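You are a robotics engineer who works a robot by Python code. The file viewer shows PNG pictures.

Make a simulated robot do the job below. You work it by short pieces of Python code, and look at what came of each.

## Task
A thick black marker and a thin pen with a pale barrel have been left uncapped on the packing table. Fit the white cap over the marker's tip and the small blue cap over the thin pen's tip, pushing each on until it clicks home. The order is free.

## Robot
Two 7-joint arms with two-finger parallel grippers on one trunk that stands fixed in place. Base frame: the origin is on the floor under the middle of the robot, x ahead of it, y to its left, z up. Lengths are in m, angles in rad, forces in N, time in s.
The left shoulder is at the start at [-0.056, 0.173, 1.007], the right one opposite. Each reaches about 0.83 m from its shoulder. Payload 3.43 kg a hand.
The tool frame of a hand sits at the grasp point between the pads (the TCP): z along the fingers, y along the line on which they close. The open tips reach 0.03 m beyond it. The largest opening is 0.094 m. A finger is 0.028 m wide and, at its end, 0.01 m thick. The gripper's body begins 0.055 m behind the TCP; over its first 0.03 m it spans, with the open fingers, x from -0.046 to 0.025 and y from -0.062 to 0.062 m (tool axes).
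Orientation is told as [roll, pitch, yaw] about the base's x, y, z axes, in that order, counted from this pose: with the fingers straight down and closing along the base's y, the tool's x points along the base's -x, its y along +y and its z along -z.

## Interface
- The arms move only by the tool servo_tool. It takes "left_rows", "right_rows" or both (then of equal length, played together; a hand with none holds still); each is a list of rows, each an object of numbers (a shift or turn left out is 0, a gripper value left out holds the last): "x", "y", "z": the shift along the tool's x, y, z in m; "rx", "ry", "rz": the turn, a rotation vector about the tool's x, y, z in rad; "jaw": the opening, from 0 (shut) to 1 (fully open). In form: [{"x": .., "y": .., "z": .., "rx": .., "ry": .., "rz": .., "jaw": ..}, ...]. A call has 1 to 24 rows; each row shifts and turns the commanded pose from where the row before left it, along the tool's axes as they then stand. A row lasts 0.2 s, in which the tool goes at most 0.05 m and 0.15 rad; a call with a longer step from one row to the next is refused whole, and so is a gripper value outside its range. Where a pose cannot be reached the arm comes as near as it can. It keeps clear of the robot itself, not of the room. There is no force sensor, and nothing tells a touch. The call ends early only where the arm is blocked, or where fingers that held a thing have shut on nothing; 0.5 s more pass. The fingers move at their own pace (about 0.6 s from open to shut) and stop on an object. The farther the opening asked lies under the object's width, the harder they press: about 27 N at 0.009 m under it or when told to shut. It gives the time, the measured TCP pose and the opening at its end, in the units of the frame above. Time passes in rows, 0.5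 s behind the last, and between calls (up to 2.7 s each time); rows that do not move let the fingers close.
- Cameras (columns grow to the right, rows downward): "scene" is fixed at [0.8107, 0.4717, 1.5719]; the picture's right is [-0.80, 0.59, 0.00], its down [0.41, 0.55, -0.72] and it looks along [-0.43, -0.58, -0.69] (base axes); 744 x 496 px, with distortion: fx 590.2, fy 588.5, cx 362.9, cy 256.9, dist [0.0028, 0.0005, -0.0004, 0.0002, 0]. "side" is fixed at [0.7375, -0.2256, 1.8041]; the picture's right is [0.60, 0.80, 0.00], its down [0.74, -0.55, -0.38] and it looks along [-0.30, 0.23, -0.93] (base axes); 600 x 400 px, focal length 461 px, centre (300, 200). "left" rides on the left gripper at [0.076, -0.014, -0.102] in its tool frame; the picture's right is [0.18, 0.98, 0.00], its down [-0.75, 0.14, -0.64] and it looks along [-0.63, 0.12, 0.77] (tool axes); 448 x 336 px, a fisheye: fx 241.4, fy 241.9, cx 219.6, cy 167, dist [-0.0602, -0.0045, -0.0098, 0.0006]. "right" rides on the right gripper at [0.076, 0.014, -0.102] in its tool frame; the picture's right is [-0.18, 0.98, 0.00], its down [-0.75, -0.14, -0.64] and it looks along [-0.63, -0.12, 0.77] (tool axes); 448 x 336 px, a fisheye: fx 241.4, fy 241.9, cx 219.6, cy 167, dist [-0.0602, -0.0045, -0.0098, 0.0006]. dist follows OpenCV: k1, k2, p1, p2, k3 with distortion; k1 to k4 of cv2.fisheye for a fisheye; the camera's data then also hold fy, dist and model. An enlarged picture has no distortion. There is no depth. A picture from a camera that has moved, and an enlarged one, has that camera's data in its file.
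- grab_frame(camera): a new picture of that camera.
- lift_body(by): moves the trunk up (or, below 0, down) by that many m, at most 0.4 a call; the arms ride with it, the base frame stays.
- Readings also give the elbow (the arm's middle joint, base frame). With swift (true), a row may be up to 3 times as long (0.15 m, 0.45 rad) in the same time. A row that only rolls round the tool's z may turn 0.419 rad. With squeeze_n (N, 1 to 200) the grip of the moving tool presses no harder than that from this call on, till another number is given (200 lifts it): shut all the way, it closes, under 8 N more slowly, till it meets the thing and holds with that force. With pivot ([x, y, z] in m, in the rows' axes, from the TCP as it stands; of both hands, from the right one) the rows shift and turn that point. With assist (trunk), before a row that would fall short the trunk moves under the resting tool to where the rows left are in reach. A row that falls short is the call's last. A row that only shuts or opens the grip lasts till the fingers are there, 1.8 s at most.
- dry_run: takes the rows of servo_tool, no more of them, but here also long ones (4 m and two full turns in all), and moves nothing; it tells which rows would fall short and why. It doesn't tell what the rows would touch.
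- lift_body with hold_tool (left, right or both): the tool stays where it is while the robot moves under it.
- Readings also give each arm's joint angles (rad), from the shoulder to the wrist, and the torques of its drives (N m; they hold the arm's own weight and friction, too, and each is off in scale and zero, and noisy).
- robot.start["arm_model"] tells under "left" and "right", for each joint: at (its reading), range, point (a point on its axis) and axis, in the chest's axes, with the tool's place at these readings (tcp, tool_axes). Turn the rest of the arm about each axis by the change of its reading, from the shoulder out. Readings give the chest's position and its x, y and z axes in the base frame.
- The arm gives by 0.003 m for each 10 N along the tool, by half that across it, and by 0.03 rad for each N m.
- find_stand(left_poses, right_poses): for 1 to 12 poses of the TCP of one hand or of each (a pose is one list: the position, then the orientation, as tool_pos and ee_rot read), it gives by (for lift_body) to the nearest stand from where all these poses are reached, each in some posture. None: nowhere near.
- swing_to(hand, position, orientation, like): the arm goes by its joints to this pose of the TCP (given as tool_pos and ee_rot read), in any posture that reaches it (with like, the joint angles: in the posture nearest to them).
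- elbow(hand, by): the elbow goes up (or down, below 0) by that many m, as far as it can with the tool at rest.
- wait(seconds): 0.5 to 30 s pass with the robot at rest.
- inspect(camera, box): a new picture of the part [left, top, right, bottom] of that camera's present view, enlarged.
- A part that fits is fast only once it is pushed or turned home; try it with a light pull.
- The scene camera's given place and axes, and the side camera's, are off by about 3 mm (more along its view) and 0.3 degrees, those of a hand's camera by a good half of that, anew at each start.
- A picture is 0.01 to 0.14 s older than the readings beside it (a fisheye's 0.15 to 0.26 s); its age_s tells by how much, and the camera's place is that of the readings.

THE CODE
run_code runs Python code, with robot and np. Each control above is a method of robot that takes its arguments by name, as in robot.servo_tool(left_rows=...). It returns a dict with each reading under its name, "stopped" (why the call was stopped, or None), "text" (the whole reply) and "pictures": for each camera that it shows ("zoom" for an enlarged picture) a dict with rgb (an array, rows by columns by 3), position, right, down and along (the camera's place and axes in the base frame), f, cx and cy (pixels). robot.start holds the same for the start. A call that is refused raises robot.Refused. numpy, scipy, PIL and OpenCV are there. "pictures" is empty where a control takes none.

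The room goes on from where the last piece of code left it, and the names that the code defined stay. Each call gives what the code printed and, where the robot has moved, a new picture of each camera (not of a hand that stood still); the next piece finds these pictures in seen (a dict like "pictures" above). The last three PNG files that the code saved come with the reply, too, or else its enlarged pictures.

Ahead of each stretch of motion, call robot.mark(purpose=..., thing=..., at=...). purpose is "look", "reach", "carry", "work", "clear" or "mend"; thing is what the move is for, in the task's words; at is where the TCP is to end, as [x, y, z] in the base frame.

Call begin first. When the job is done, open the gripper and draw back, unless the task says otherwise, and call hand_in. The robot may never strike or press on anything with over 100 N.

Request:
begin()

```text
The code runs in /workdir/runs/start0.
clock: 0.0
left_tool_pos: [0.3318, 0.1502, 1.1745]
left_ee_rot: [-0.001, -0.001, -0.001]
left_opening: 0.094
left_joint angles: [-0.426, 0.145, 0.052, 1.292, -0.387, 1.726, 0.396]
left_joint torques: [-2.44, -5.82, 2.42, -5.89, -0.01, 0.09, 0.03]
left_elbow: [0.0621, 0.2503, 1.3034]
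right_tool_pos: [0.3478, -0.1057, 1.1624]
right_ee_rot: [0.0, 0.0, -0.002]
right_opening: 0.0937
right_joint angles: [-0.623, 0.241, -0.124, 1.248, -0.347, 1.691, 0.442]
right_joint torques: [-4.37, -8.18, 3.17, -5.63, -0.08, -0.06, 0.05]
right_elbow: [0.0813, -0.22, 1.3002]
trunk travel left (down, up): [-0.284, 0.052]
chest position: [-0.0855, 0.0005, 1.0119]
chest axes: [[0.9902, 0.0004, -0.1398], [-0.0004, 1.0, 0.0], [0.1398, 0.0001, 0.9902]]
at 0 s; pictures: scene, right, left, side
```

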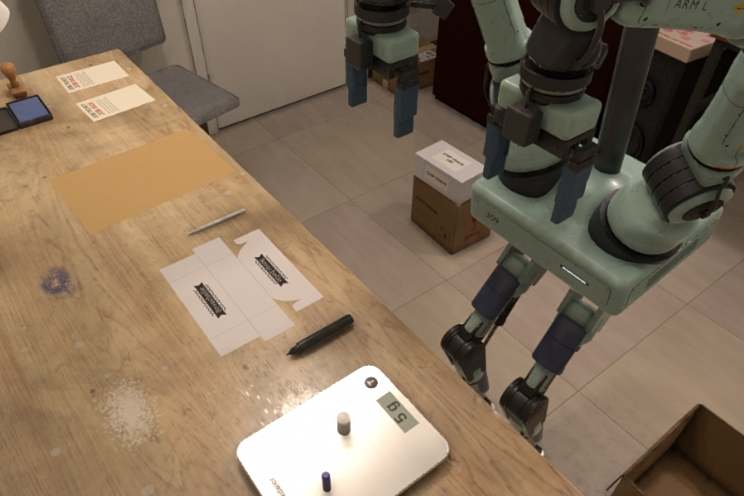

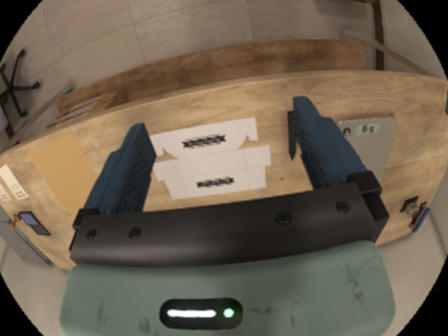

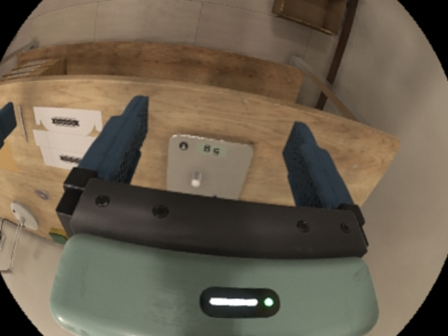

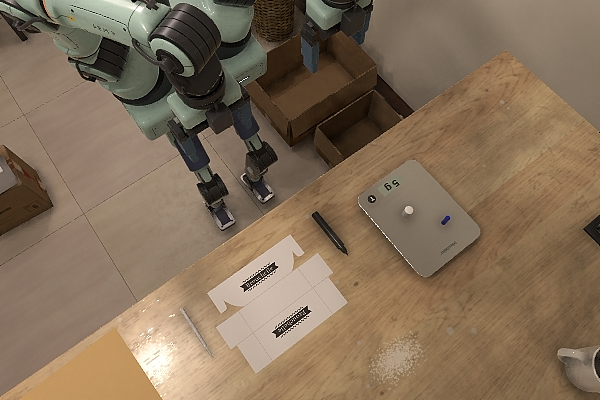

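```python
import json
print({k:(v if k not in('pictures',) else None) for k,v in robot.start.items()})
for k,p in robot.start['pictures'].items():
    print(k,{a:b for a,b in p.items() if a!='rgb'})
from PIL import Image
Z={}
def zoom(name,cam,box):
    r=robot.inspect(camera=cam,box=box)
    p=r['pictures']['zoom']; Z[name]=p
    Image.fromarray(p['rgb']).save(name+'.png')
    print(name,p['rgb'].shape,{a:b for a,b in p.items() if a!='rgb'})
    return p
zoom('sc_caps','scene',[290,400,386,496])
zoom('si_caps','side',[390,180,465,240])
zoom('sc_mark','scene',[275,295,370,375]);
```

```text
{'stopped': None, 'text': 'clock: 0.0\nleft_tool_pos: [0.3318, 0.1502, 1.1745]\nleft_ee_rot: [-0.001, -0.001, -0.001]\nleft_opening: 0.094\nleft_joint angles: [-0.426, 0.145, 0.052, 1.292, -0.387, 1.726, 0.396]\nleft_joint torques: [-2.44, -5.82, 2.42, -5.89, -0.01, 0.09, 0.03]\nleft_elbow: [0.0621, 0.2503, 1.3034]\nright_tool_pos: [0.3478, -0.1057, 1.1624]\nright_ee_rot: [0.0, 0.0, -0.002]\nright_opening: 0.0937\nright_joint angles: [-0.623, 0.241, -0.124, 1.248, -0.347, 1.691, 0.442]\nright_joint torques: [-4.37, -8.18, 3.17, -5.63, -0.08, -0.06, 0.05]\nright_elbow: [0.0813, -0.22, 1.3002]\ntrunk travel left (down, up): [-0.284, 0.052]\nchest position: [-0.0855, 0.0005, 1.0119]\nchest axes: [[0.9902, 0.0004, -0.1398], [-0.0004, 1.0, 0.0], [0.1398, 0.0001, 0.9902]]', 'clock': 0.0, 'left_tool_pos': [0.3318, 0.1502, 1.1745], 'left_ee_rot': [-0.001, -0.001, -0.001], 'left_opening': 0.094, 'left_joint angles': [-0.426, 0.145, 0.052, 1.292, -0.387, 1.726, 0.396], 'left_joint torques': [-2.44, -5.82, 2.42, -5.89, -0.01, 0.09, 0.03], 'left_elbow': [0.0621, 0.2503, 1.3034], 'right_tool_pos': [0.3478, -0.1057, 1.1624], 'right_ee_rot': [0.0, 0.0, -0.002], 'right_opening': 0.0937, 'right_joint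 angles': [-0.623, 0.241, -0.124, 1.248, -0.347, 1.691, 0.442], 'right_joint torques': [-4.37, -8.18, 3.17, -5.63, -0.08, -0.06, 0.05], 'right_elbow': [0.0813, -0.22, 1.3002], 'trunk travel left (down, up)': [-0.284, 0.052], 'chest position': [-0.0855, 0.0005, 1.0119], 'chest axes': [[0.9902, 0.0004, -0.1398], [-0.0004, 1.0, 0.0], [0.1398, 0.0001, 0.9902]], 'pictures': None, 'arm_model': {'left': {'at': [-0.42516, 0.14451, 0.05219, 1.29207, -0.38694, 1.72683, 0.39567], 'range': [[-2.25147, 2.25147], [-1.46608, 2.05949], [-2.56563, 2.56563], [0.03491, 2.56563], [-2.86234, 2.86234], [-2.00713, 2.00713], [-3.00197, 3.00197]], 'point': [[0.03, 0.1192, -0.1485], [0.03, 0.1734, 0.0], [0.0427, 0.2009, 0.0919], [0.1035, 0.2479, 0.307], [0.1833, 0.226, 0.366], [0.3616, 0.1491, 0.423], [0.3713, 0.1491, 0.3537]], 'axis': [[0.0, 0.3429, 0.9394], [0.4124, 0.8558, -0.3124], [-0.1312, -0.2835, -0.95], [0.4589, 0.832, -0.3117], [-0.881, 0.3803, -0.2816], [0.3813, 0.9229, 0.0537], [-0.1399, 0.0001, 0.9902]], 'slides': [False, False, False, False, False, False, False], 'tcp': [0.3902, 0.149, 0.22], 'tool_axes': [[-0.9902, -0.0005, -0.1399], [-0.0004, 1.0, -0.0002], [0.1399, -0.0001, -0.9902]]}, 'right': {'at': [-0.62308, 0.24086, -0.12322, 1.24791, -0.34697, 1.69053, 0.44192], 'range': [[-2.25147, 2.25147], [-1.46608, 2.05949], [-2.56563, 2.56563], [0.03491, 2.56563], [-2.86234, 2.86234], [-2.00713, 2.00713], [-3.00197, 3.00197]], 'point': [[0.03, -0.1192, -0.1485], [0.03, -0.1734, 0.0], [0.0487, -0.193, 0.0929], [0.1228, -0.2203, 0.3072], [0.2027, -0.1925, 0.3635], [0.3791, -0.1065, 0.4129], [0.3889, -0.1065, 0.3436]], 'axis': [[0.0, 0.3429, -0.9394], [-0.5835, 0.7629, 0.2785], [0.1937, -0.2022, 0.96], [-0.4822, 0.8326, 0.2727], [0.8717, 0.4249, 0.2441], [-0.4237, 0.9038, -0.0601], [0.1402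, -0.0001, -0.9901]], 'slides': [False, False, False, False, False, False, False], 'tcp': [0.4078, -0.1065, 0.2099], 'tool_axes': [[-0.9901, -0.0004, -0.1402], [-0.0004, 1.0, -0.0001], [0.1402, -0.0001, -0.9901]]}}}
scene {'position': array([0.8107, 0.4717, 1.5719]), 'right': array([-0.8037,  0.595 ,  0.    ]), 'down': array([ 0.4101,  0.5539, -0.7246]), 'along': array([-0.4312, -0.5824, -0.6891]), 'f': 590.2, 'cx': 362.9, 'cy': 256.9, 'fy': 588.5, 'dist': array([ 0.0028,  0.0005, -0.0004,  0.0002,  0.    ]), 'model': 'radial', 'age_s': 0.1}
right {'position': array([ 0.2714, -0.0907,  1.2643]), 'right': array([1.841e-01, 9.829e-01, 1.000e-04]), 'down': array([ 0.7531, -0.141 ,  0.6426]), 'along': array([ 0.6316, -0.1182, -0.7662]), 'f': 241.4, 'cx': 219.6, 'cy': 167.0, 'fy': 241.9, 'dist': array([-0.0602, -0.0045, -0.0098,  0.0006]), 'model': 'fisheye', 'age_s': 0.213}
left {'position': array([0.2546, 0.1338, 1.2766]), 'right': array([-1.852e-01,  9.827e-01,  4.000e-04]), 'down': array([0.7533, 0.1418, 0.6422]), 'along': array([ 0.631 ,  0.1193, -0.7665]), 'f': 241.4, 'cx': 219.6, 'cy': 167.0, 'fy': 241.9, 'dist': array([-0.0602, -0.0045, -0.0098,  0.0006]), 'model': 'fisheye', 'age_s': 0.233}
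side {'position': array([ 0.7375, -0.2256,  1.8041]), 'right': array([0.5986, 0.801 , 0.    ]), 'down': array([ 0.7418, -0.5544, -0.3773]), 'along': array([-0.3023,  0.2259, -0.9261]), 'f': 460.9, 'cx': 300.0, 'cy': 200.0, 'age_s': 0.101}
sc_caps (500, 744, 3) {'position': array([0.8107, 0.4717, 1.5719]), 'right': array([-0.8037,  0.595 ,  0.    ]), 'down': array([ 0.4101,  0.5539, -0.7246]), 'along': array([-0.4312, -0.5824, -0.6891]), 'f': 3066.1, 'cx': 501.3, 'cy': -745.8, 'age_s': 0.1}
si_caps (400, 600, 3) {'position': array([ 0.7375, -0.2256,  1.8041]), 'right': array([0.5986, 0.801 , 0.    ]), 'down': array([ 0.7418, -0.5544, -0.3773]), 'along': array([-0.3023,  0.2259, -0.9261]), 'f': 3072.6, 'cx': -550.0, 'cy': 133.3, 'age_s': 0.101}
sc_mark (500, 744, 3) {'position': array([0.8107, 0.4717, 1.5719]), 'right': array([-0.8037,  0.595 ,  0.    ]), 'down': array([ 0.4101,  0.5539, -0.7246]), 'along': array([-0.4312, -0.5824, -0.6891]), 'f': 3679.4, 'cx': 623.9, 'cy': -238.4, 'age_s': 0.1}
at 0 s; pictures: sc_caps.png, si_caps.png, sc_mark.png
```

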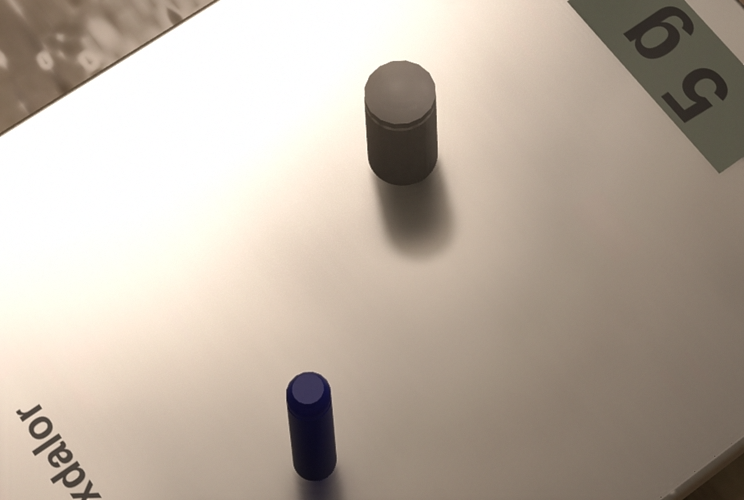

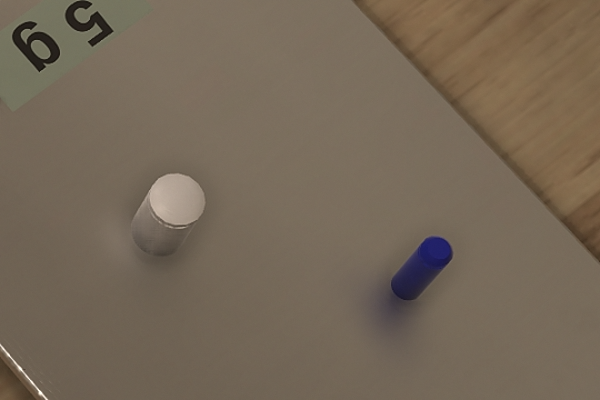

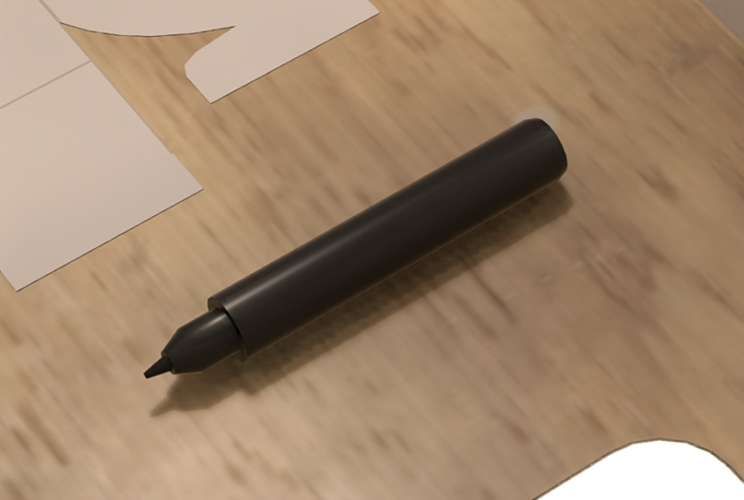

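```python
zoom('si_mark','side',[290,203,380,263])
zoom('sc_pen','scene',[170,190,265,255])
zoom('si_pen','side',[150,300,245,365]);
```

```text
si_mark (400, 600, 3) {'position': array([ 0.7375, -0.2256,  1.8041]), 'right': array([0.5986, 0.801 , 0.    ]), 'down': array([ 0.7418, -0.5544, -0.3773]), 'along': array([-0.3023,  0.2259, -0.9261]), 'f': 3072.6, 'cx': 66.7, 'cy': -20.0, 'age_s': 0.101}
sc_pen (500, 744, 3) {'position': array([0.8107, 0.4717, 1.5719]), 'right': array([-0.8037,  0.595 ,  0.    ]), 'down': array([ 0.4101,  0.5539, -0.7246]), 'along': array([-0.4312, -0.5824, -0.6891]), 'f': 4529.2, 'cx': 1487.3, 'cy': 514.8, 'age_s': 0.1}
si_pen (400, 600, 3) {'position': array([ 0.7375, -0.2256,  1.8041]), 'right': array([0.5986, 0.801 , 0.    ]), 'down': array([ 0.7418, -0.5544, -0.3773]), 'along': array([-0.3023,  0.2259, -0.9261]), 'f': 2836.3, 'cx': 930.8, 'cy': -615.4, 'age_s': 0.101}
at 0 s; pictures: si_mark.png, sc_pen.png, si_pen.png
```

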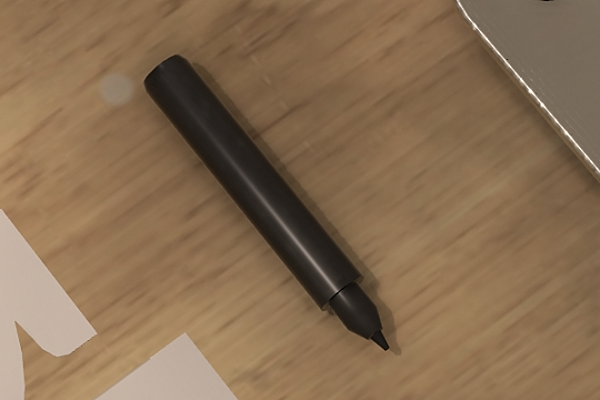

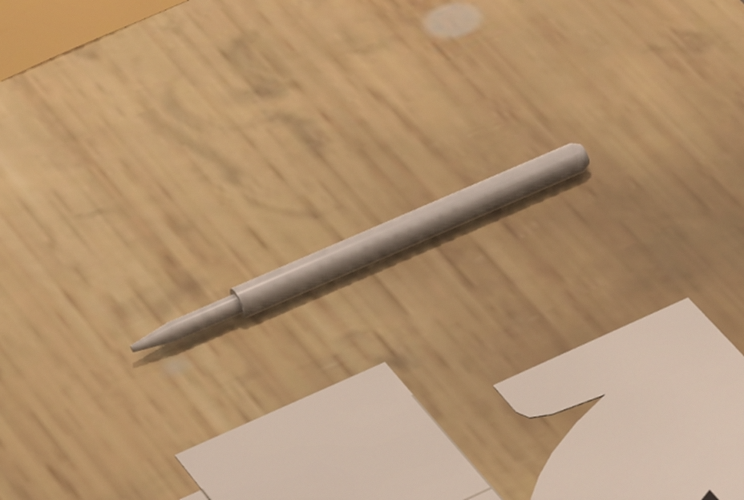

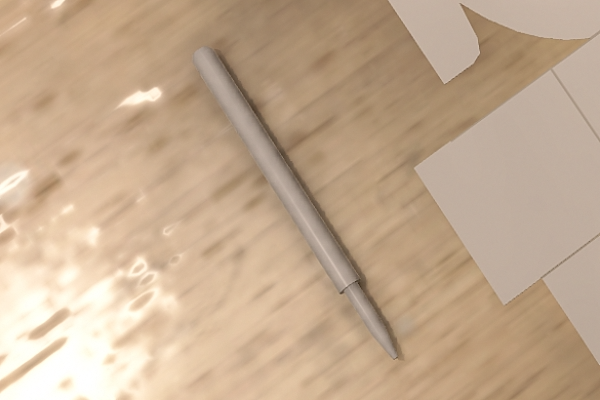

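```python
np.set_printoptions(precision=4,suppress=True,linewidth=160)
import cv2
def ray(p,u,v):
    m=p.get('model')
    if m=='fisheye':
        K=np.array([[p['f'],0,p['cx']],[0,p['fy'],p['cy']],[0,0,1]])
        x,y=cv2.fisheye.undistortPoints(np.array([[[u,v]]],float),K,np.array(p['dist'],float))[0,0]
    elif m=='radial':
        K=np.array([[p['f'],0,p['cx']],[0,p['fy'],p['cy']],[0,0,1]])
        x,y=cv2.undistortPoints(np.array([[[u,v]]],float),K,np.array(p['dist'],float))[0,0]
    else:
        x=(u-p['cx'])/p['f'];y=(v-p['cy'])/p['f']
    d=x*np.array(p['right'])+y*np.array(p['down'])+np.array(p['along'])
    return np.array(p['position']),d/np.linalg.norm(d)
def proj(p,X):
    X=np.asarray(X,float)-p['position']
    c=np.array([X@p['right'],X@p['down'],X@p['along']])
    m=p.get('model')
    if m=='fisheye':
        K=np.array([[p['f'],0,p['cx']],[0,p['fy'],p['cy']],[0,0,1]])
        return cv2.fisheye.projectPoints(c.reshape(1,1,3),np.zeros(3),np.zeros(3),K,np.array(p['dist'],float))[0][0,0]
    return np.array([p['cx']+p['f']*c[0]/c[2],p['cy']+p.get('fy',p['f'])*c[1]/c[2]])
def tri(*rs):
    A=np.zeros((3,3));b=np.zeros(3)
    for o,d in rs:
        M=np.eye(3)-np.outer(d,d);A+=M;b+=M@o
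    X=np.linalg.solve(A,b)
    return X,[ (np.eye(3)-np.outer(d,d))@(o-X) for o,d in rs][0]
def onz(r,z):
    o,d=r;return o+d*(z-o[2])/d[2]
pts={'wtop':(('sc_caps',400,92),('si_caps',177.5,199)),
'btop':(('sc_caps',308,388),('si_caps',436.5,249)),
'mtip':(('sc_mark',146,375),('si_mark',387,348)),
'mback':(('sc_mark',547,146),('si_mark',161,69)),
'mshoulder':(('sc_mark',228,330),('si_mark',342,294)),
'card1':(('sc_mark',202,189),('si_mark',186,333)),
'card2':(('sc_mark',379,14),('si_mark',2,209)),
'card3':(('sc_mark',211,103),('si_mark',96,334)),
'ptip':(('sc_pen',131,350),('si_pen',396,358)),
'pback':(('sc_pen',586,154),('si_pen',202,49)),
'psh':(('sc_pen',237,302),('si_pen',349.5,286)),
'card4':(('sc_pen',385,363),('si_pen',414,168)),
'card5':(('sc_pen',176,456),('si_pen',505,304)),
'card6':(('sc_pen',494,385),('si_pen',446,84)),
}
P={}
for k,(a,b) in pts.items():
    X,e=tri(ray(Z[a[0]],*a[1:]),ray(Z[b[0]],*b[1:]));P[k]=X;print(k,X,e)
print(np.linalg.norm(P['mtip']-P['mback']),np.linalg.norm(P['ptip']-P['pback']))
zoom('l_cap','left',[165,150,235,205])
zoom('r_mark','right',[255,103,335,165])
zoom('l_pen','left',[0,90,105,170]);
```

```text
wtop [0.6023 0.1492 0.9373] [-0.0009  0.0002  0.0002]
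btop [0.6611 0.1984 0.942 ] [-0.001   0.0002  0.0002]
mtip [0.5965 0.0008 0.8996] [-0.0003  0.0001  0.0001]
mback [0.4845 0.0004 0.9006] [ 0.0001 -0.     -0.    ]
mshoulder [0.5749 0.0006 0.8991] [-0.0005  0.0001  0.0001]
card1 [ 0.5549 -0.0437  0.8921] [-0.0003  0.0001  0.0001]
card2 [ 0.4894 -0.0653  0.8925] [-0.0001  0.      0.    ]
card3 [ 0.5385 -0.0659  0.8917] [-0.0003  0.0001  0.0001]
ptip [ 0.6002 -0.325   0.8956] [ 0.0009 -0.0001 -0.0001]
pback [ 0.4857 -0.3238  0.8977] [ 0.0004 -0.0001 -0.0001]
psh [ 0.5741 -0.325   0.8965] [ 0.0008 -0.0001 -0.0001]
card4 [ 0.5553 -0.2904  0.8925] [ 0.0005 -0.0001 -0.0001]
card5 [ 0.6062 -0.2901  0.8923] [ 0.0006 -0.0001 -0.0001]
card6 [ 0.5396 -0.2683  0.8933] [ 0.0003 -0.     -0.0001]
0.11199200599018841 0.11448722308565835
l_cap (448, 448, 3) {'position': array([0.2546, 0.1338, 1.2766]), 'right': array([-0.1852,  0.9827,  0.0004]), 'down': array([0.7533, 0.1418, 0.6422]), 'along': array([ 0.631 ,  0.1193, -0.7665]), 'f': 1504.5, 'cx': 350.5, 'cy': 155.9, 'age_s': 0.233}
r_mark (448, 448, 3) {'position': array([ 0.2714, -0.0907,  1.2643]), 'right': array([0.1841, 0.9829, 0.0001]), 'down': array([ 0.7531, -0.141 ,  0.6426]), 'along': array([ 0.6316, -0.1182, -0.7662]), 'f': 1128.9, 'cx': -167.3, 'cy': 398.8, 'age_s': 0.213}
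l_pen (448, 448, 3) {'position': array([0.2546, 0.1338, 1.2766]), 'right': array([-0.1852,  0.9827,  0.0004]), 'down': array([0.7533, 0.1418, 0.6422]), 'along': array([ 0.631 ,  0.1193, -0.7665]), 'f': 395.0, 'cx': 654.3, 'cy': 334.3, 'age_s': 0.233}
at 0 s; pictures: l_cap.png, r_mark.png, l_pen.png
```

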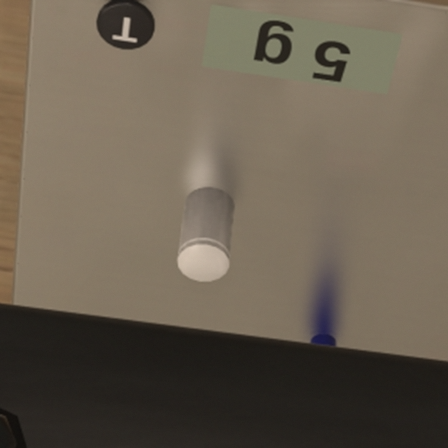

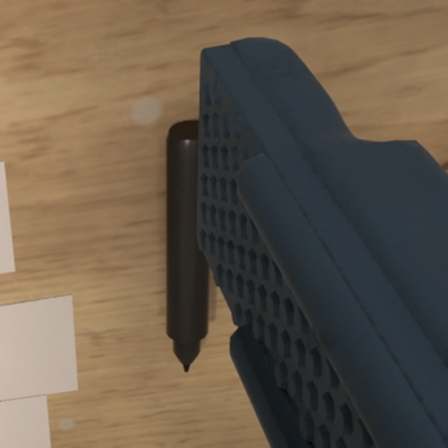

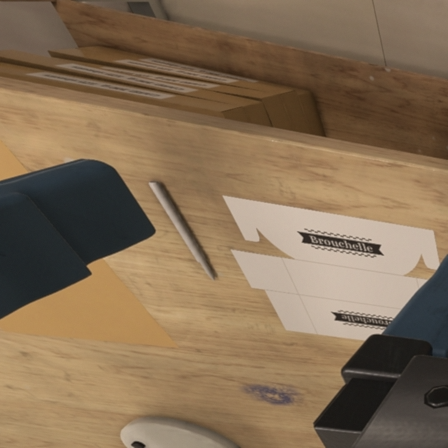

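```python
from scipy.spatial.transform import Rotation as Rot, Slerp
R0=np.diag([-1.,1,-1])
def Rof(rpy): return Rot.from_euler('xyz',rpy).as_matrix()@R0
def rpyof(R): return Rot.from_matrix(R@R0).as_euler('xyz')
for th in (0,-0.2,-0.35,-0.5,-0.65,-0.8):
    r=robot.find_stand(left_poses=[[0.602,0.149,0.95,0,th,0],[0.661,0.198,0.952,0,th,0]],right_poses=[[0.53,0,0.923,0,0,0],[0.535,-0.325,0.923,0,0,0]])
    print(th,r['text'])
r=robot.find_stand(right_poses=[[0.53,0,0.923,0,0,0],[0.535,-0.325,0.923,0,0,0]]);print(r['text'])
print(robot.dry_run(right_rows=[{'x':-(0.53-0.3478),'y':0.1057,'z':1.1624-0.923}])['text'])
print(robot.dry_run(left_rows=[{'x':-(0.661-0.3318),'y':0.05,'z':1.1745-0.953}])['text'])
def cyl(p,img,A,B,r,col=(0,255,0),s=1):
    A=np.array(A,float);B=np.array(B,float);a=(B-A)/np.linalg.norm(B-A)
    u=np.cross(a,[0.3,0.5,0.8]);u/=np.linalg.norm(u);v=np.cross(a,u)
    for C in (A,B):
        for t in np.linspace(0,2*np.pi,40):
            q=proj(p,C+r*(np.cos(t)*u+np.sin(t)*v))*s
            cv2.circle(img,(int(round(q[0])),int(round(q[1]))),1,col,-1)
for n in ('sc_caps','si_caps','l_cap'):
    im=Z[n]['rgb'].copy()
    cyl(Z[n],im,P['wtop'],[*P['wtop'][:2],0.912],0.0083)
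    cyl(Z[n],im,P['btop'],[*P['btop'][:2],0.912],0.0048)
    Image.fromarray(im).save('o_'+n+'.png')
```

```text
0 by: None
-0.2 by: None
-0.35 by: None
-0.5 by: None
-0.65 by: None
-0.8 by: None
by: None
every row is in reach
left hand would fall short: row 1 (row 1: the arm is stretched; short by 0.174 m and 0.0 rad; no clear posture reaches the last pose from here; with assist the robot looks for a place from which the rows are in reach)
at 0 s; pictures: scene, side, o_sc_caps.png, o_si_caps.png, o_l_cap.png
```

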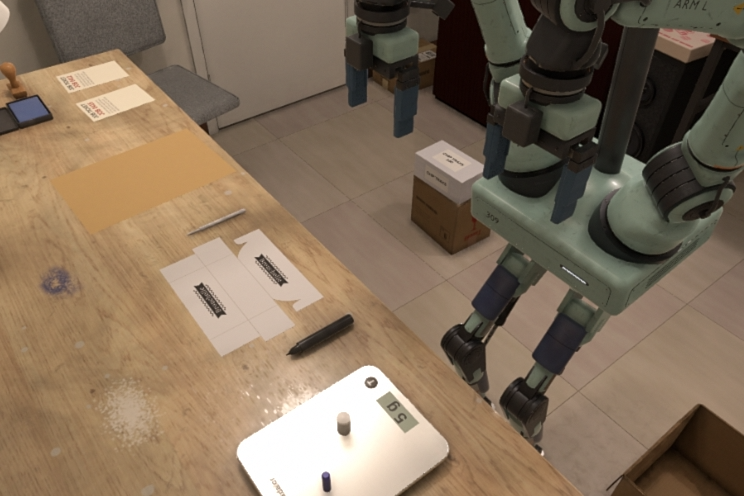

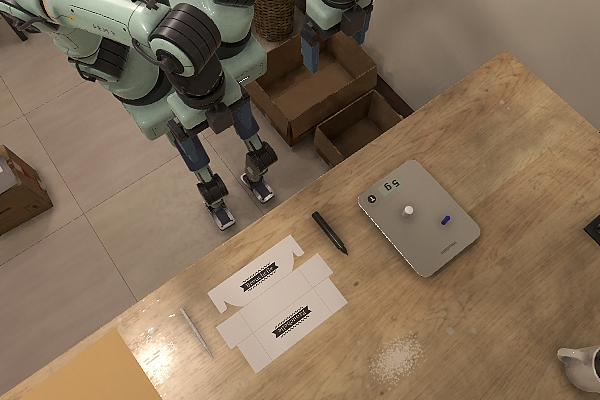

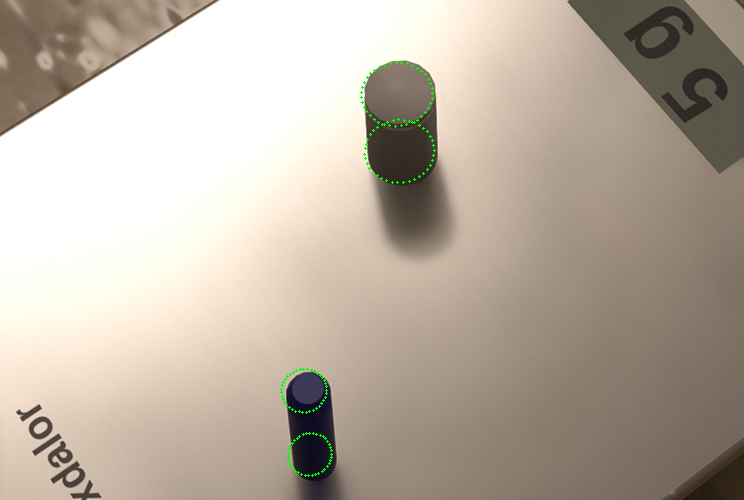

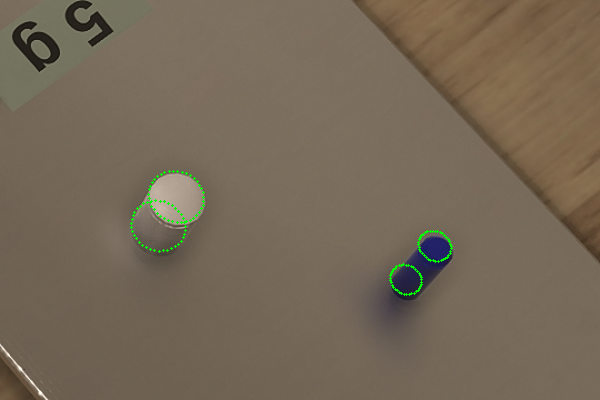

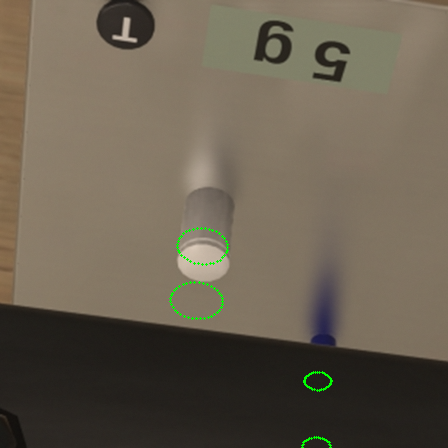

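```python
def zoom(name,cam,box,s=1,save=True):
    r=robot.inspect(camera=cam,box=[int(round(b)) for b in box])
    p=r['pictures']['zoom']; p['cam']=cam; Z[name]=p
    if save:
        im=Image.fromarray(p['rgb'])
        if s!=1: im=im.resize((int(im.width*s),int(im.height*s)),Image.LANCZOS)
        im.save(name+'.png')
    return p
for k in Z: Z[k]['cam']={'sc':'scene','si':'side','l':'left','r':'right'}[k.split('_')[0]]
zoom('r_card','right',[145,100,280,215],2)
zoom('l_card','left',[10,95,110,175],2)
zoom('r_scale','right',[330,105,405,180],2);
```

```text
at 0 s; pictures: r_card.png, l_card.png, r_scale.png
```

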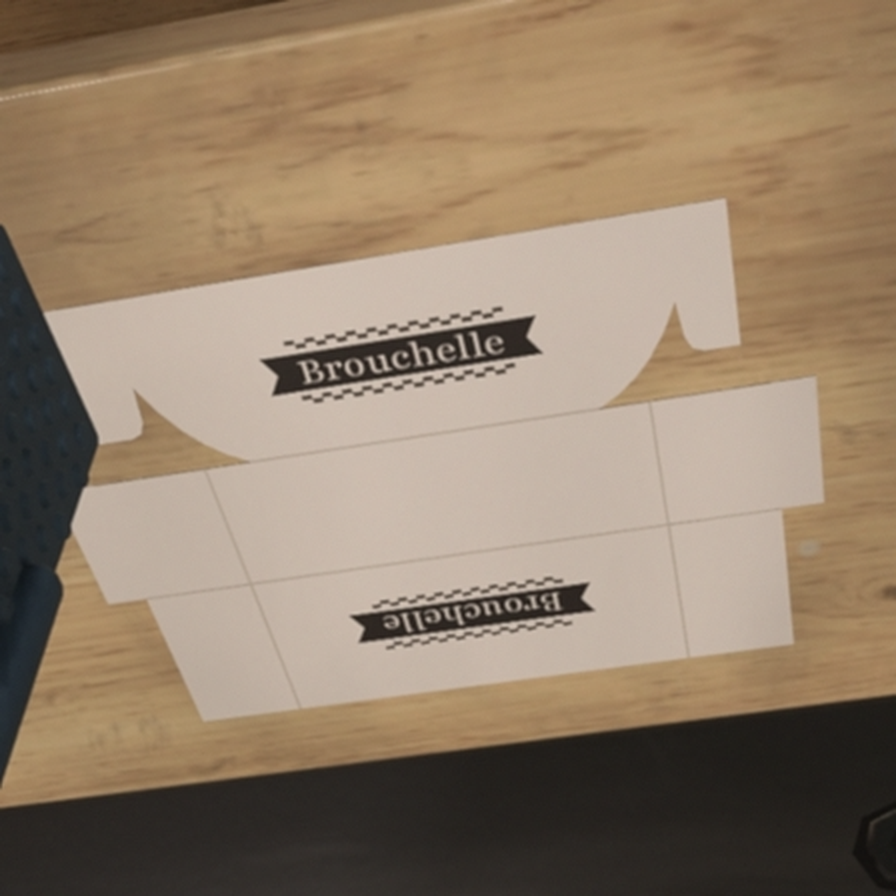

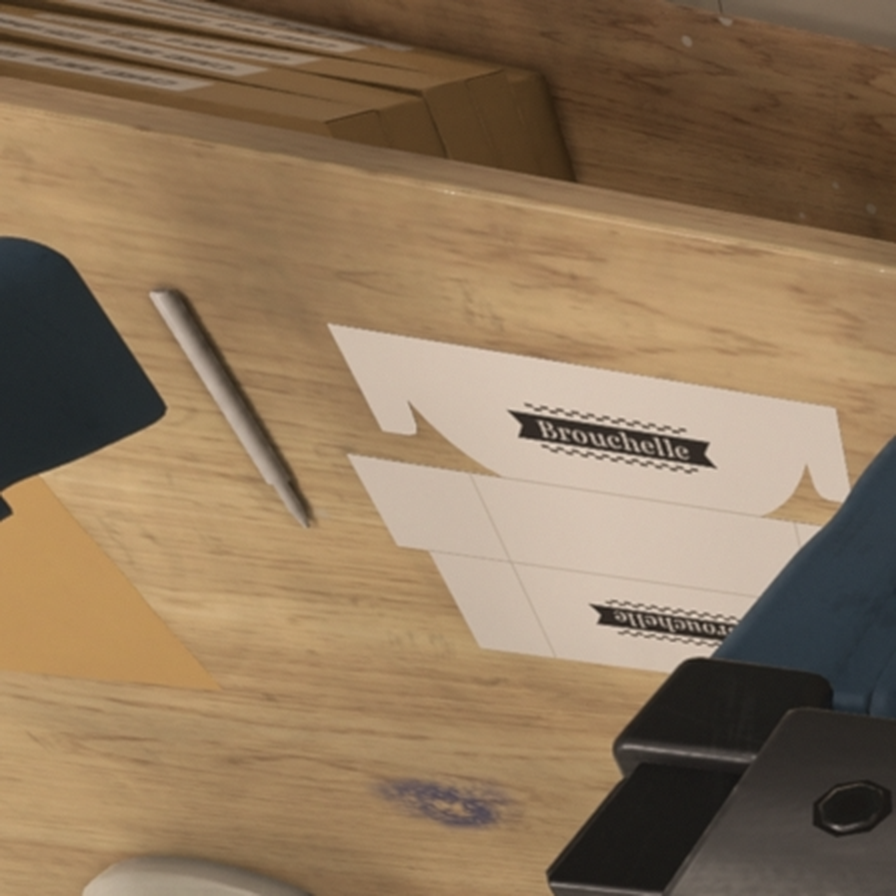

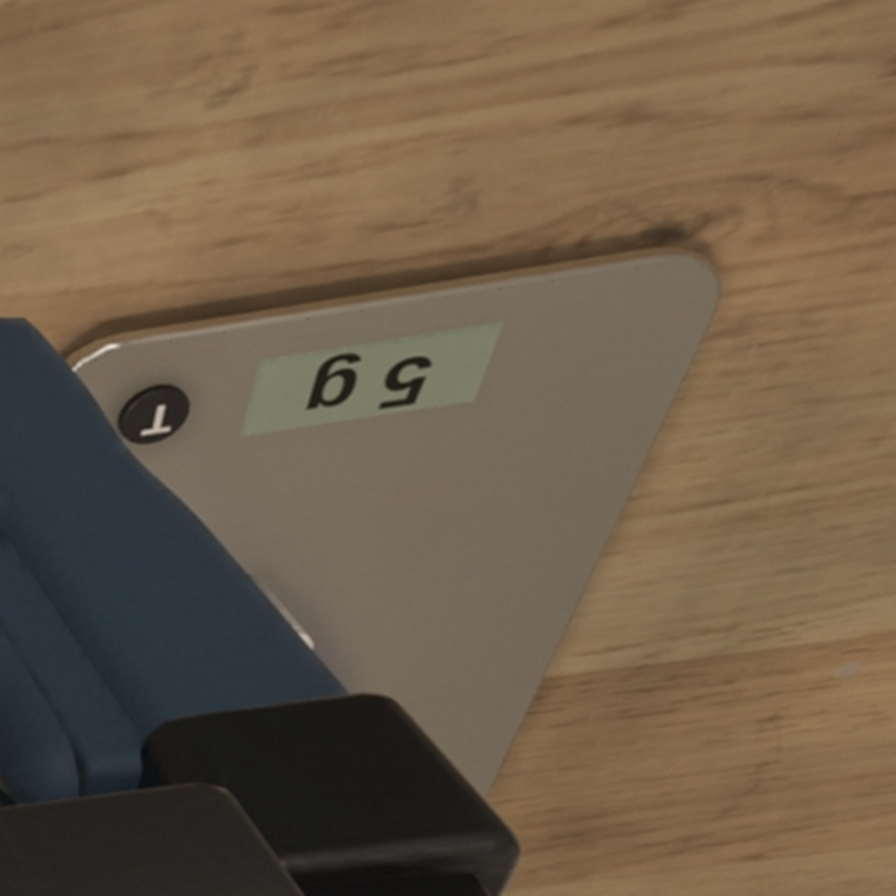

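```python
zoom('sc_rf','scene',[320,60,444,143],1.5)
zoom('sc_lf','scene',[455,125,605,225],1.5)
zoom('si_lf','side',[280,10,390,83],2);
```

```text
at 0 s; pictures: sc_rf.png, sc_lf.png, si_lf.png
```

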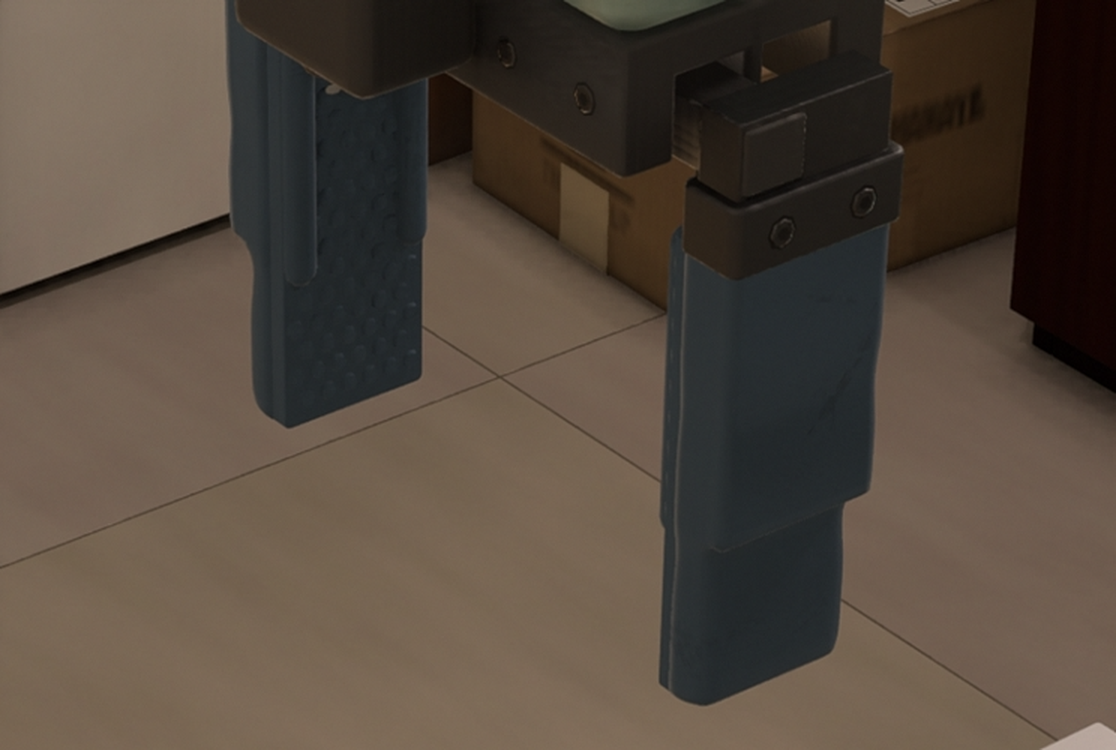

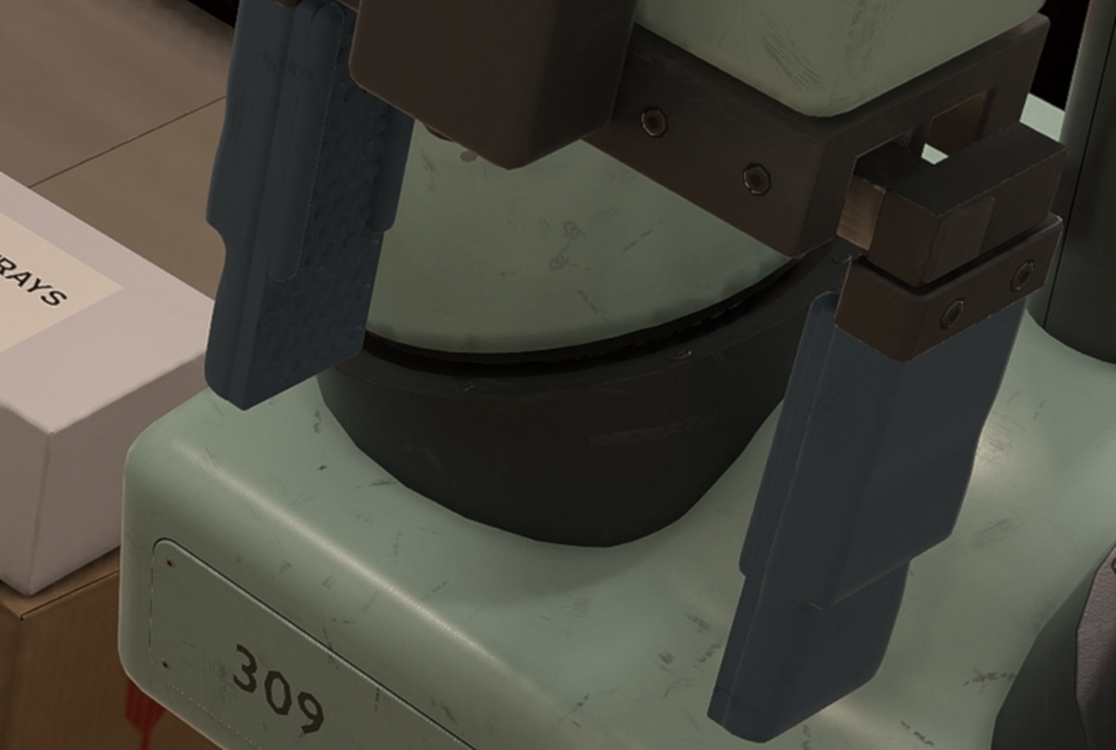

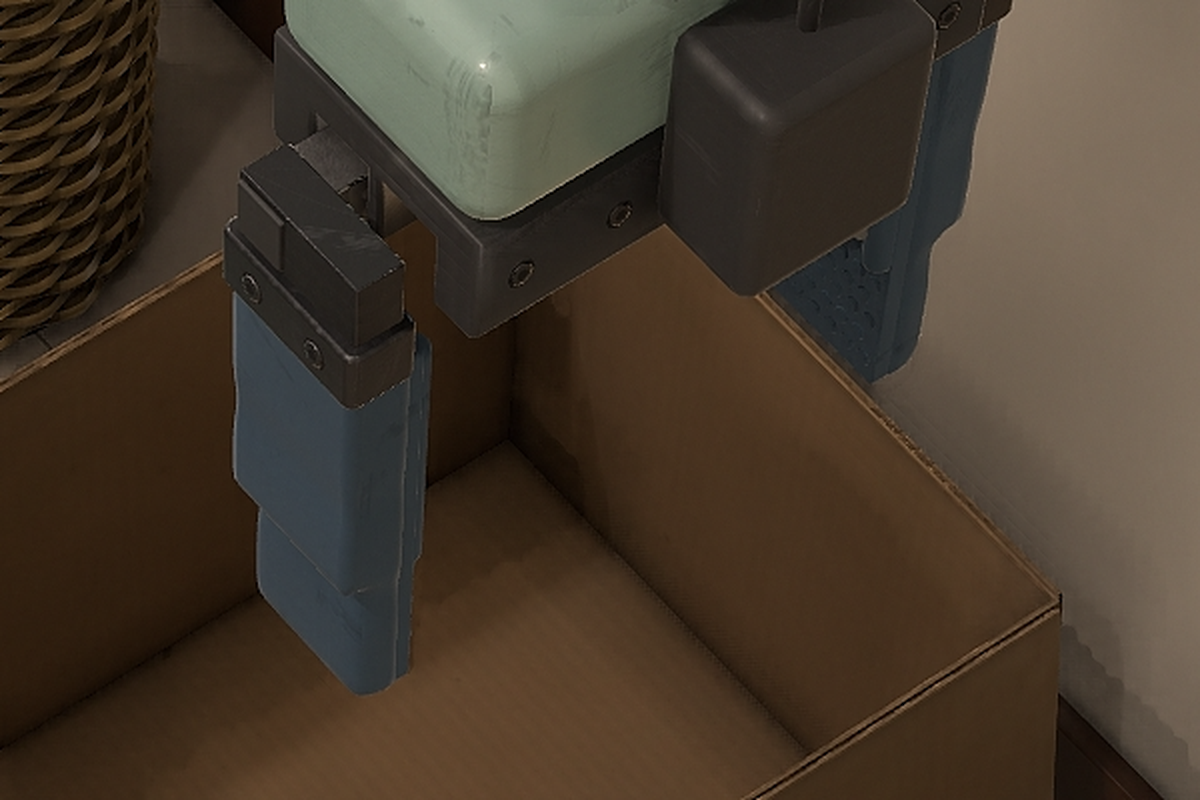

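```python
def mosaic(names,fn,s=1,cols=2):
    ims=[Image.fromarray(Z[n]['rgb']) for n in names]
    ims=[i.resize((int(i.width*s),int(i.height*s)),Image.LANCZOS) for i in ims]
    w=max(i.width for i in ims);h=max(i.height for i in ims)
    M=Image.new('RGB',(w*cols,h*((len(ims)+cols-1)//cols)))
    for k,i in enumerate(ims): M.paste(i,((k%cols)*w,(k//cols)*h))
    M.save(fn)
zoom('r_f1','right',[115,115,171,171],save=False)
zoom('r_f2','right',[275,90,331,146],save=False)
zoom('l_f1','left',[115,88,171,144],save=False)
zoom('l_f2','left',[268,112,324,168],save=False)
mosaic(['r_f1','r_f2','l_f1','l_f2'],'fing.png')
zoom('sc_disp','scene',[335,365,459,448])
zoom('si_disp','side',[345,160,445,227]);
```

```text
at 0 s; pictures: fing.png, sc_disp.png, si_disp.png
```

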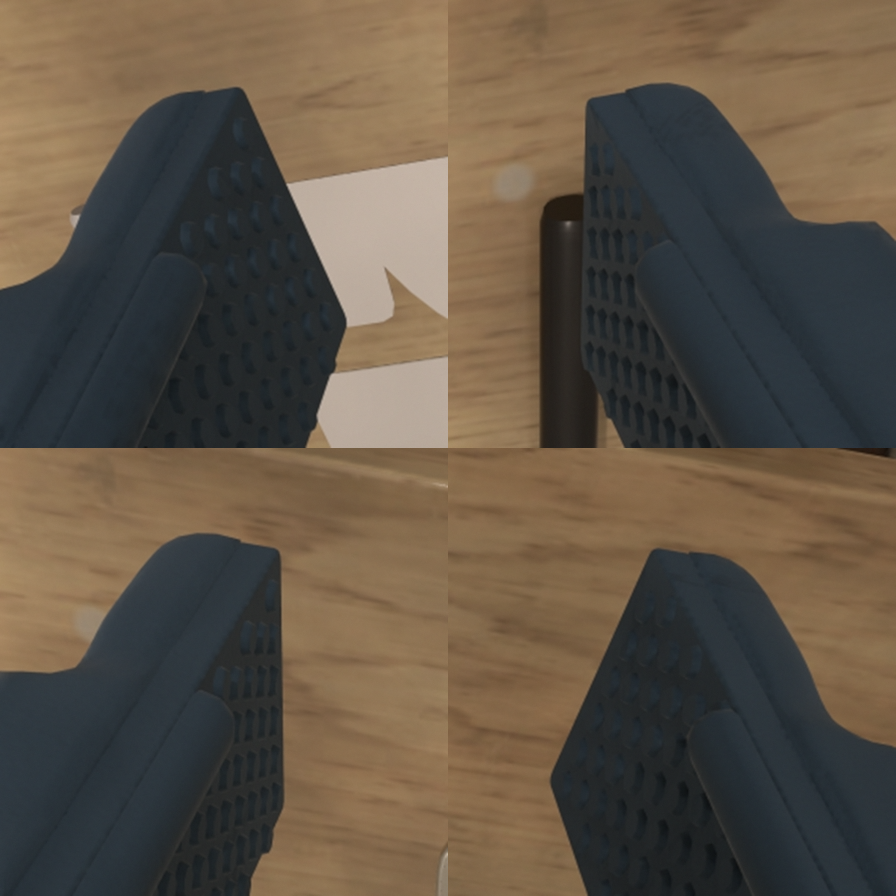

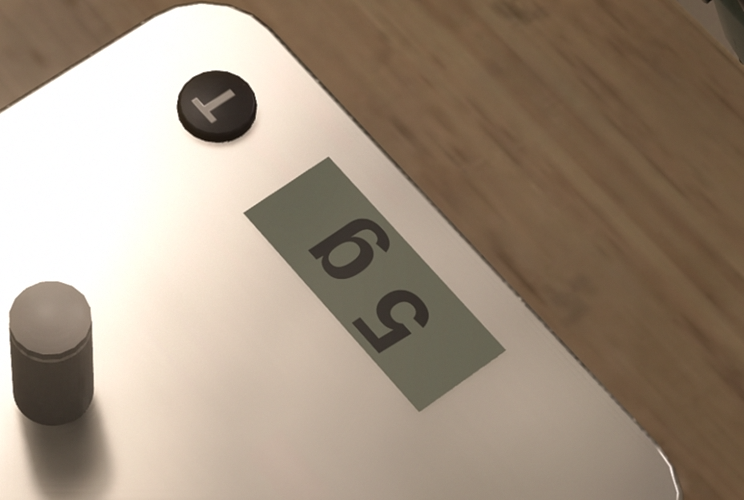

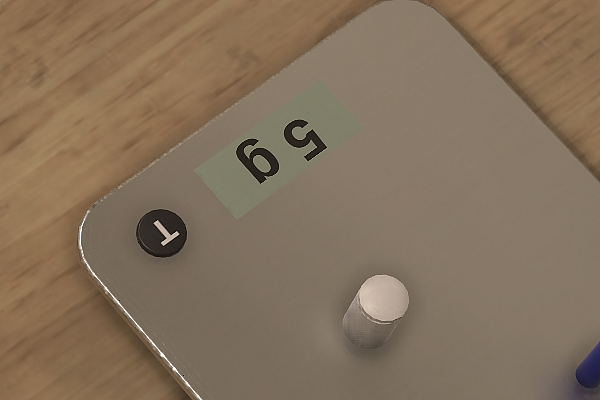

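```python
from scipy.optimize import least_squares
S0=robot.start
def pose(r,h): return np.array(r[h+'_tool_pos'],float),Rof(r[h+'_ee_rot'])
obs=[]  # (point, zoomname, u, v, sigma px)
for k,ab in pts.items():
    for a in ab: obs.append((k,a[0],a[1],a[2],3 if k in('mback','pback','mshoulder','psh') else 1))
def add(z,s,sig=1,off=(0,0),**kw):
    for k,(u,v) in kw.items(): obs.append((k,z,(u-off[0])/s,(v-off[1])/s,sig))
add('r_card',2,card1=(816,376),card2=(725,198),card3=(740,345),card5=(108,604))
add('l_card',2,card2=(835,408),card4=(346,453),card5=(397,546),card6=(383,431),ptip=(308,524))
add('r_mark',1,mtip=(186.5,371),card1=(72,295.5))
add('l_cap',1,wtop=(203.5,262),d1=(210,5),d2=(202,65),d3=(390,95),d4=(401,34))
add('r_scale',2,d1=(262,361),d2=(241,436),d3=(476,400),d4=(504,321))
add('sc_disp',1,d1=(329,157),d2=(243.5,212.5),d3=(419.5,411.5),d4=(505.5,350))
add('si_disp',1,d1=(193,169),d2=(237,220),d3=(362,131))
# finger corners: (hand,reading,sx,sy,zoom,u,v)
fobs=[]
def addf(h,rd,z,s,lst,off=(0,0)):
    for sx,sy,u,v in lst: fobs.append((h,rd,sx,sy,z,(u-off[0])/s,(v-off[1])/s))
addf('right',S0,'r_f1',1,[(1,-1,241,87),(-1,-1,347,322)])
addf('right',S0,'r_f2',1,[(1,1,587,98),(-1,1,583,365)],(448,0))
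addf('left',S0,'l_f1',1,[(1,-1,280,548),(-1,-1,284,806)],(0,448))
addf('left',S0,'l_f2',1,[(1,1,653,548),(-1,1,550,780)],(448,448))
addf('right',S0,'sc_rf',1.5,[(-1,-1,288,429),(1,-1,422,378),(-1,1,659,685)])
addf('left',S0,'sc_lf',1.5,[(-1,-1,243,411),(1,-1,362,353),(-1,1,707,716)])
addf('left',S0,'si_lf',2,[(-1,-1,411,672),(-1,1,872,383)])
CAMS=['scene','side','left','right']
CAL={c:np.zeros(6) for c in CAMS}
def corr(p,cal=None,cam=None):
    c=(cal or CAL)[cam or p['cam']]
    M=np.array([p['right'],p['down'],p['along']]).T
    q=dict(p);q['position']=np.array(p['position'])+M@c[:3]
    M2=M@Rot.from_rotvec(c[3:]).as_matrix()
    q['right'],q['down'],q['along']=M2.T
    return q
def bundle(verbose=True):
    global CAL,FG,TZ
    names=sorted({o[0] for o in obs})
    for n in names:
        if n not in P: P[n]=tri(*[ray(Z[o[1]],o[2],o[3]) for o in obs if o[0]==n])[0]
    x0=np.concatenate([np.zeros(24),[0.013,0.03,0,0.892],*[P[n] for n in names]])
    def res(x,pr=False):
        cal={c:x[6*i:6*i+6] for i,c in enumerate(CAMS)}
        w,t,dy,tz=x[24:28];PP={n:x[28+3*i:31+3*i] for i,n in enumerate(names)}
        C={z:corr(Z[z],cal) for z in {o[1] for o in obs}|{o[4] for o in fobs}}
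        r=[]
        for n,z,u,v,s in obs:
            e=proj(C[z],PP[n])-[u,v];r+=list(e/s)
            if pr and np.abs(e).max()>1.5: print(n,z,e)
        for h,rd,sx,sy,z,u,v in fobs:
            p,R=pose(rd,h);X=p+R@[sx*w,sy*(rd[h+'_opening']/2+dy),t]
            e=proj(C[z],X)-[u,v];r+=list(e/2)
            if pr and np.abs(e).max()>1.5: print(h,sx,sy,z,e)
        for c in CAMS:
            k=1 if c in('scene','side') else 0.6
            r+=list(cal[c][:3]/(np.array([.003,.003,.005])*k))+list(cal[c][3:]/(0.005*k))
        r+=[(w-0.013)/0.002,(t-0.03)/0.0007,dy/0.001]
        r+=[(PP[n][2]-tz)/0.0002 for n in names if n.startswith('card')]
        return np.array(r)
    s=least_squares(res,x0,x_scale=0.001,loss='soft_l1',f_scale=2)
    x=s.x;res(x,verbose)
    sd=np.sqrt(np.diag(np.linalg.inv(s.jac.T@s.jac)))
    CAL={c:x[6*i:6*i+6] for i,c in enumerate(CAMS)};FG=x[24:27];TZ=x[27]
    for c in CAMS: print(c,CAL[c])
    print('finger,table',x[24:28],sd[24:28],'cost',s.cost)
    for i,n in enumerate(names):
        P[n]=x[28+3*i:31+3*i];print(n,P[n],sd[28+3*i:31+3*i])
bundle()
```

```text
mback si_mark [0.8168 2.0014]
d3 l_cap [-2.4001 -0.7042]
d3 si_disp [ 0.7731 -2.7697]
right -1 -1 r_f1 [0.2702 2.175 ]
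right 1 1 r_f2 [1.1311 2.8298]
right -1 1 r_f2 [-0.9718 -7.1346]
left -1 1 sc_lf [-0.1632  1.5551]
scene [ 0.      0.005  -0.0007 -0.002   0.0043  0.0056]
side [-0.0013  0.0005 -0.0008 -0.0003 -0.0018  0.0001]
left [ 0.0015  0.0023 -0.0027 -0.0006 -0.0018 -0.0015]
right [-0.0009 -0.      0.0004  0.0006 -0.0016  0.0013]
finger,table [0.0138 0.0301 0.0008 0.8795] [0.0001 0.0006 0.0002 0.0011] cost 26.986376029802003
btop [0.6602 0.2004 0.9314] [0.0008 0.0005 0.0011]
card1 [ 0.5516 -0.0443  0.8795] [0.0006 0.0005 0.0011]
card2 [ 0.485  -0.0661  0.8795] [0.0006 0.0005 0.0011]
card3 [ 0.5351 -0.0665  0.8795] [0.0006 0.0005 0.0011]
card4 [ 0.5512 -0.2943  0.8795] [0.0007 0.0009 0.0011]
card5 [ 0.6028 -0.294   0.8796] [0.0007 0.0009 0.0011]
card6 [ 0.5351 -0.2721  0.8796] [0.0006 0.0009 0.0011]
d1 [0.5184 0.1409 0.8977] [0.0006 0.0004 0.001 ]
d2 [0.5422 0.1409 0.8974] [0.0006 0.0004 0.0011]
d3 [0.5423 0.2009 0.8976] [0.0006 0.0004 0.0011]
d4 [0.5184 0.2005 0.8973] [0.0006 0.0004 0.0011]
mback [0.4804 0.0005 0.8876] [0.0009 0.0009 0.0017]
mshoulder [0.5721 0.0006 0.887 ] [0.0009 0.0009 0.0017]
mtip [0.5941 0.0007 0.8876] [0.0007 0.0005 0.0011]
pback [ 0.4801 -0.3284  0.8838] [0.001  0.0014 0.0018]
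psh [ 0.5701 -0.3295  0.8834] [0.0009 0.0014 0.0017]
ptip [ 0.5965 -0.3295  0.8826] [0.0007 0.001  0.0012]
wtop [0.6003 0.1509 0.9258] [0.0007 0.0004 0.001 ]
at 0 s; pictures: none, as the robot has not moved
```

```python
def row(p0,R0_,p1,R1,jaw=None):
    d=R0_.T@(np.array(p1)-p0);w=Rot.from_matrix(R0_.T@R1).as_rotvec()
    r=dict(zip(['x','y','z','rx','ry','rz'],map(float,[*d,*w])))
    if jaw is not None: r['jaw']=float(jaw)
    return r
RD=S0
def dry(h,poses):
    p,R=pose(RD,h);rows=[]
    for q,Q in poses:
        rows.append(row(p,R,q,Q));p,R=np.array(q),Q
    return robot.dry_run(**{h+'_rows':rows})['text']
for x in (0.52,0.53,0.54,0.55):
    print('mark',x,dry('right',[([x,0,0.911],R0)]))
    print('pen',x,dry('right',[([x,-0.329,0.911],R0)]))
for th in (0,0.2,0.3,0.4,0.5,0.6,0.7,0.8):
    R=Rof([0,-th,0])
    for n in('wtop','btop'):
        p=P[n]+[0,0,-0.008]-R[:,2]*0.02
        print(n,th,p,dry('left',[(p,R)]), robot.find_stand(left_poses=[[*map(float,p),0,-th,0]])['text'])
```

```text
mark 0.52 every row is in reach
pen 0.52 every row is in reach
mark 0.53 every row is in reach
pen 0.53 every row is in reach
mark 0.54 right hand would fall short: row 1 (row 1: the arm is stretched; short by 0.006 m and 0.0 rad; the last pose is in reach with the trunk moved by 0.05 m; with assist the robot looks for a place from which the rows are in reach)
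pen 0.54 every row is in reach
mark 0.55 right hand would fall short: row 1 (row 1: the arm is stretched; short by 0.026 m and 0.0 rad; the last pose is in reach with the trunk moved by 0.05 m; with assist the robot looks for a place from which the rows are in reach)
pen 0.55 right hand would fall short: row 1 (row 1: the arm is stretched; short by 0.02 m and 0.0 rad; the last pose is in reach with the trunk moved by 0.05 m; with assist the robot looks for a place from which the rows are in reach)
wtop 0 [0.6003 0.1509 0.9378] left hand would fall short: row 1 (row 1: the arm is stretched; short by 0.081 m and 0.0 rad; no clear posture reaches the last pose from here; it does with the tool turned by [0.0, -0.524, 0.0] rad about the base axes; with assist the robot looks for a place from which the rows are in reach) by: None
btop 0 [0.6602 0.2004 0.9434] left hand would fall short: row 1 (row 1: the arm is stretched; short by 0.17 m and 0.0 rad; no clear posture reaches the last pose from here; with assist the robot looks for a place from which the rows are in reach) by: None
wtop 0.2 [0.5964 0.1509 0.9374] every row is in reach by: None
btop 0.2 [0.6562 0.2004 0.943 ] left hand would fall short: row 1 (row 1: the arm is stretched; short by 0.112 m and 0.07 rad; no clear posture reaches the last pose from here; with assist the robot looks for a place from which the rows are in reach) by: None
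wtop 0.3 [0.5944 0.1509 0.9369] every row is in reach by: None
btop 0.3 [0.6543 0.2004 0.9425] left hand would fall short: row 1 (row 1: the arm is stretched; short by 0.077 m and 0.052 rad; the last pose is in reach with the trunk moved by 0.05 m; with assist the robot looks for a place from which the rows are in reach) by: None
wtop 0.4 [0.5925 0.1509 0.9362] every row is in reach by: 0.0
btop 0.4 [0.6524 0.2004 0.9419] left hand would fall short: row 1 (row 1: the arm is stretched; short by 0.034 m and 0.035 rad; the last pose is in reach with the trunk moved by 0.05 m; with assist the robot looks for a place from which the rows are in reach) by: None
wtop 0.5 [0.5907 0.1509 0.9354] every row is in reach by: 0.0
btop 0.5 [0.6506 0.2004 0.941 ] every row is in reach by: None
wtop 0.6 [0.589  0.1509 0.9343] every row is in reach by: 0.0
btop 0.6 [0.6489 0.2004 0.9399] every row is in reach by: None
wtop 0.7 [0.5874 0.1509 0.9331] every row is in reach by: 0.0
btop 0.7 [0.6473 0.2004 0.9387] every row is in reach by: 0.0
wtop 0.8 [0.586  0.1509 0.9317] every row is in reach by: 0.0
btop 0.8 [0.6458 0.2004 0.9374] every row is in reach by: 0.0
at 0 s; pictures: scene, side
```

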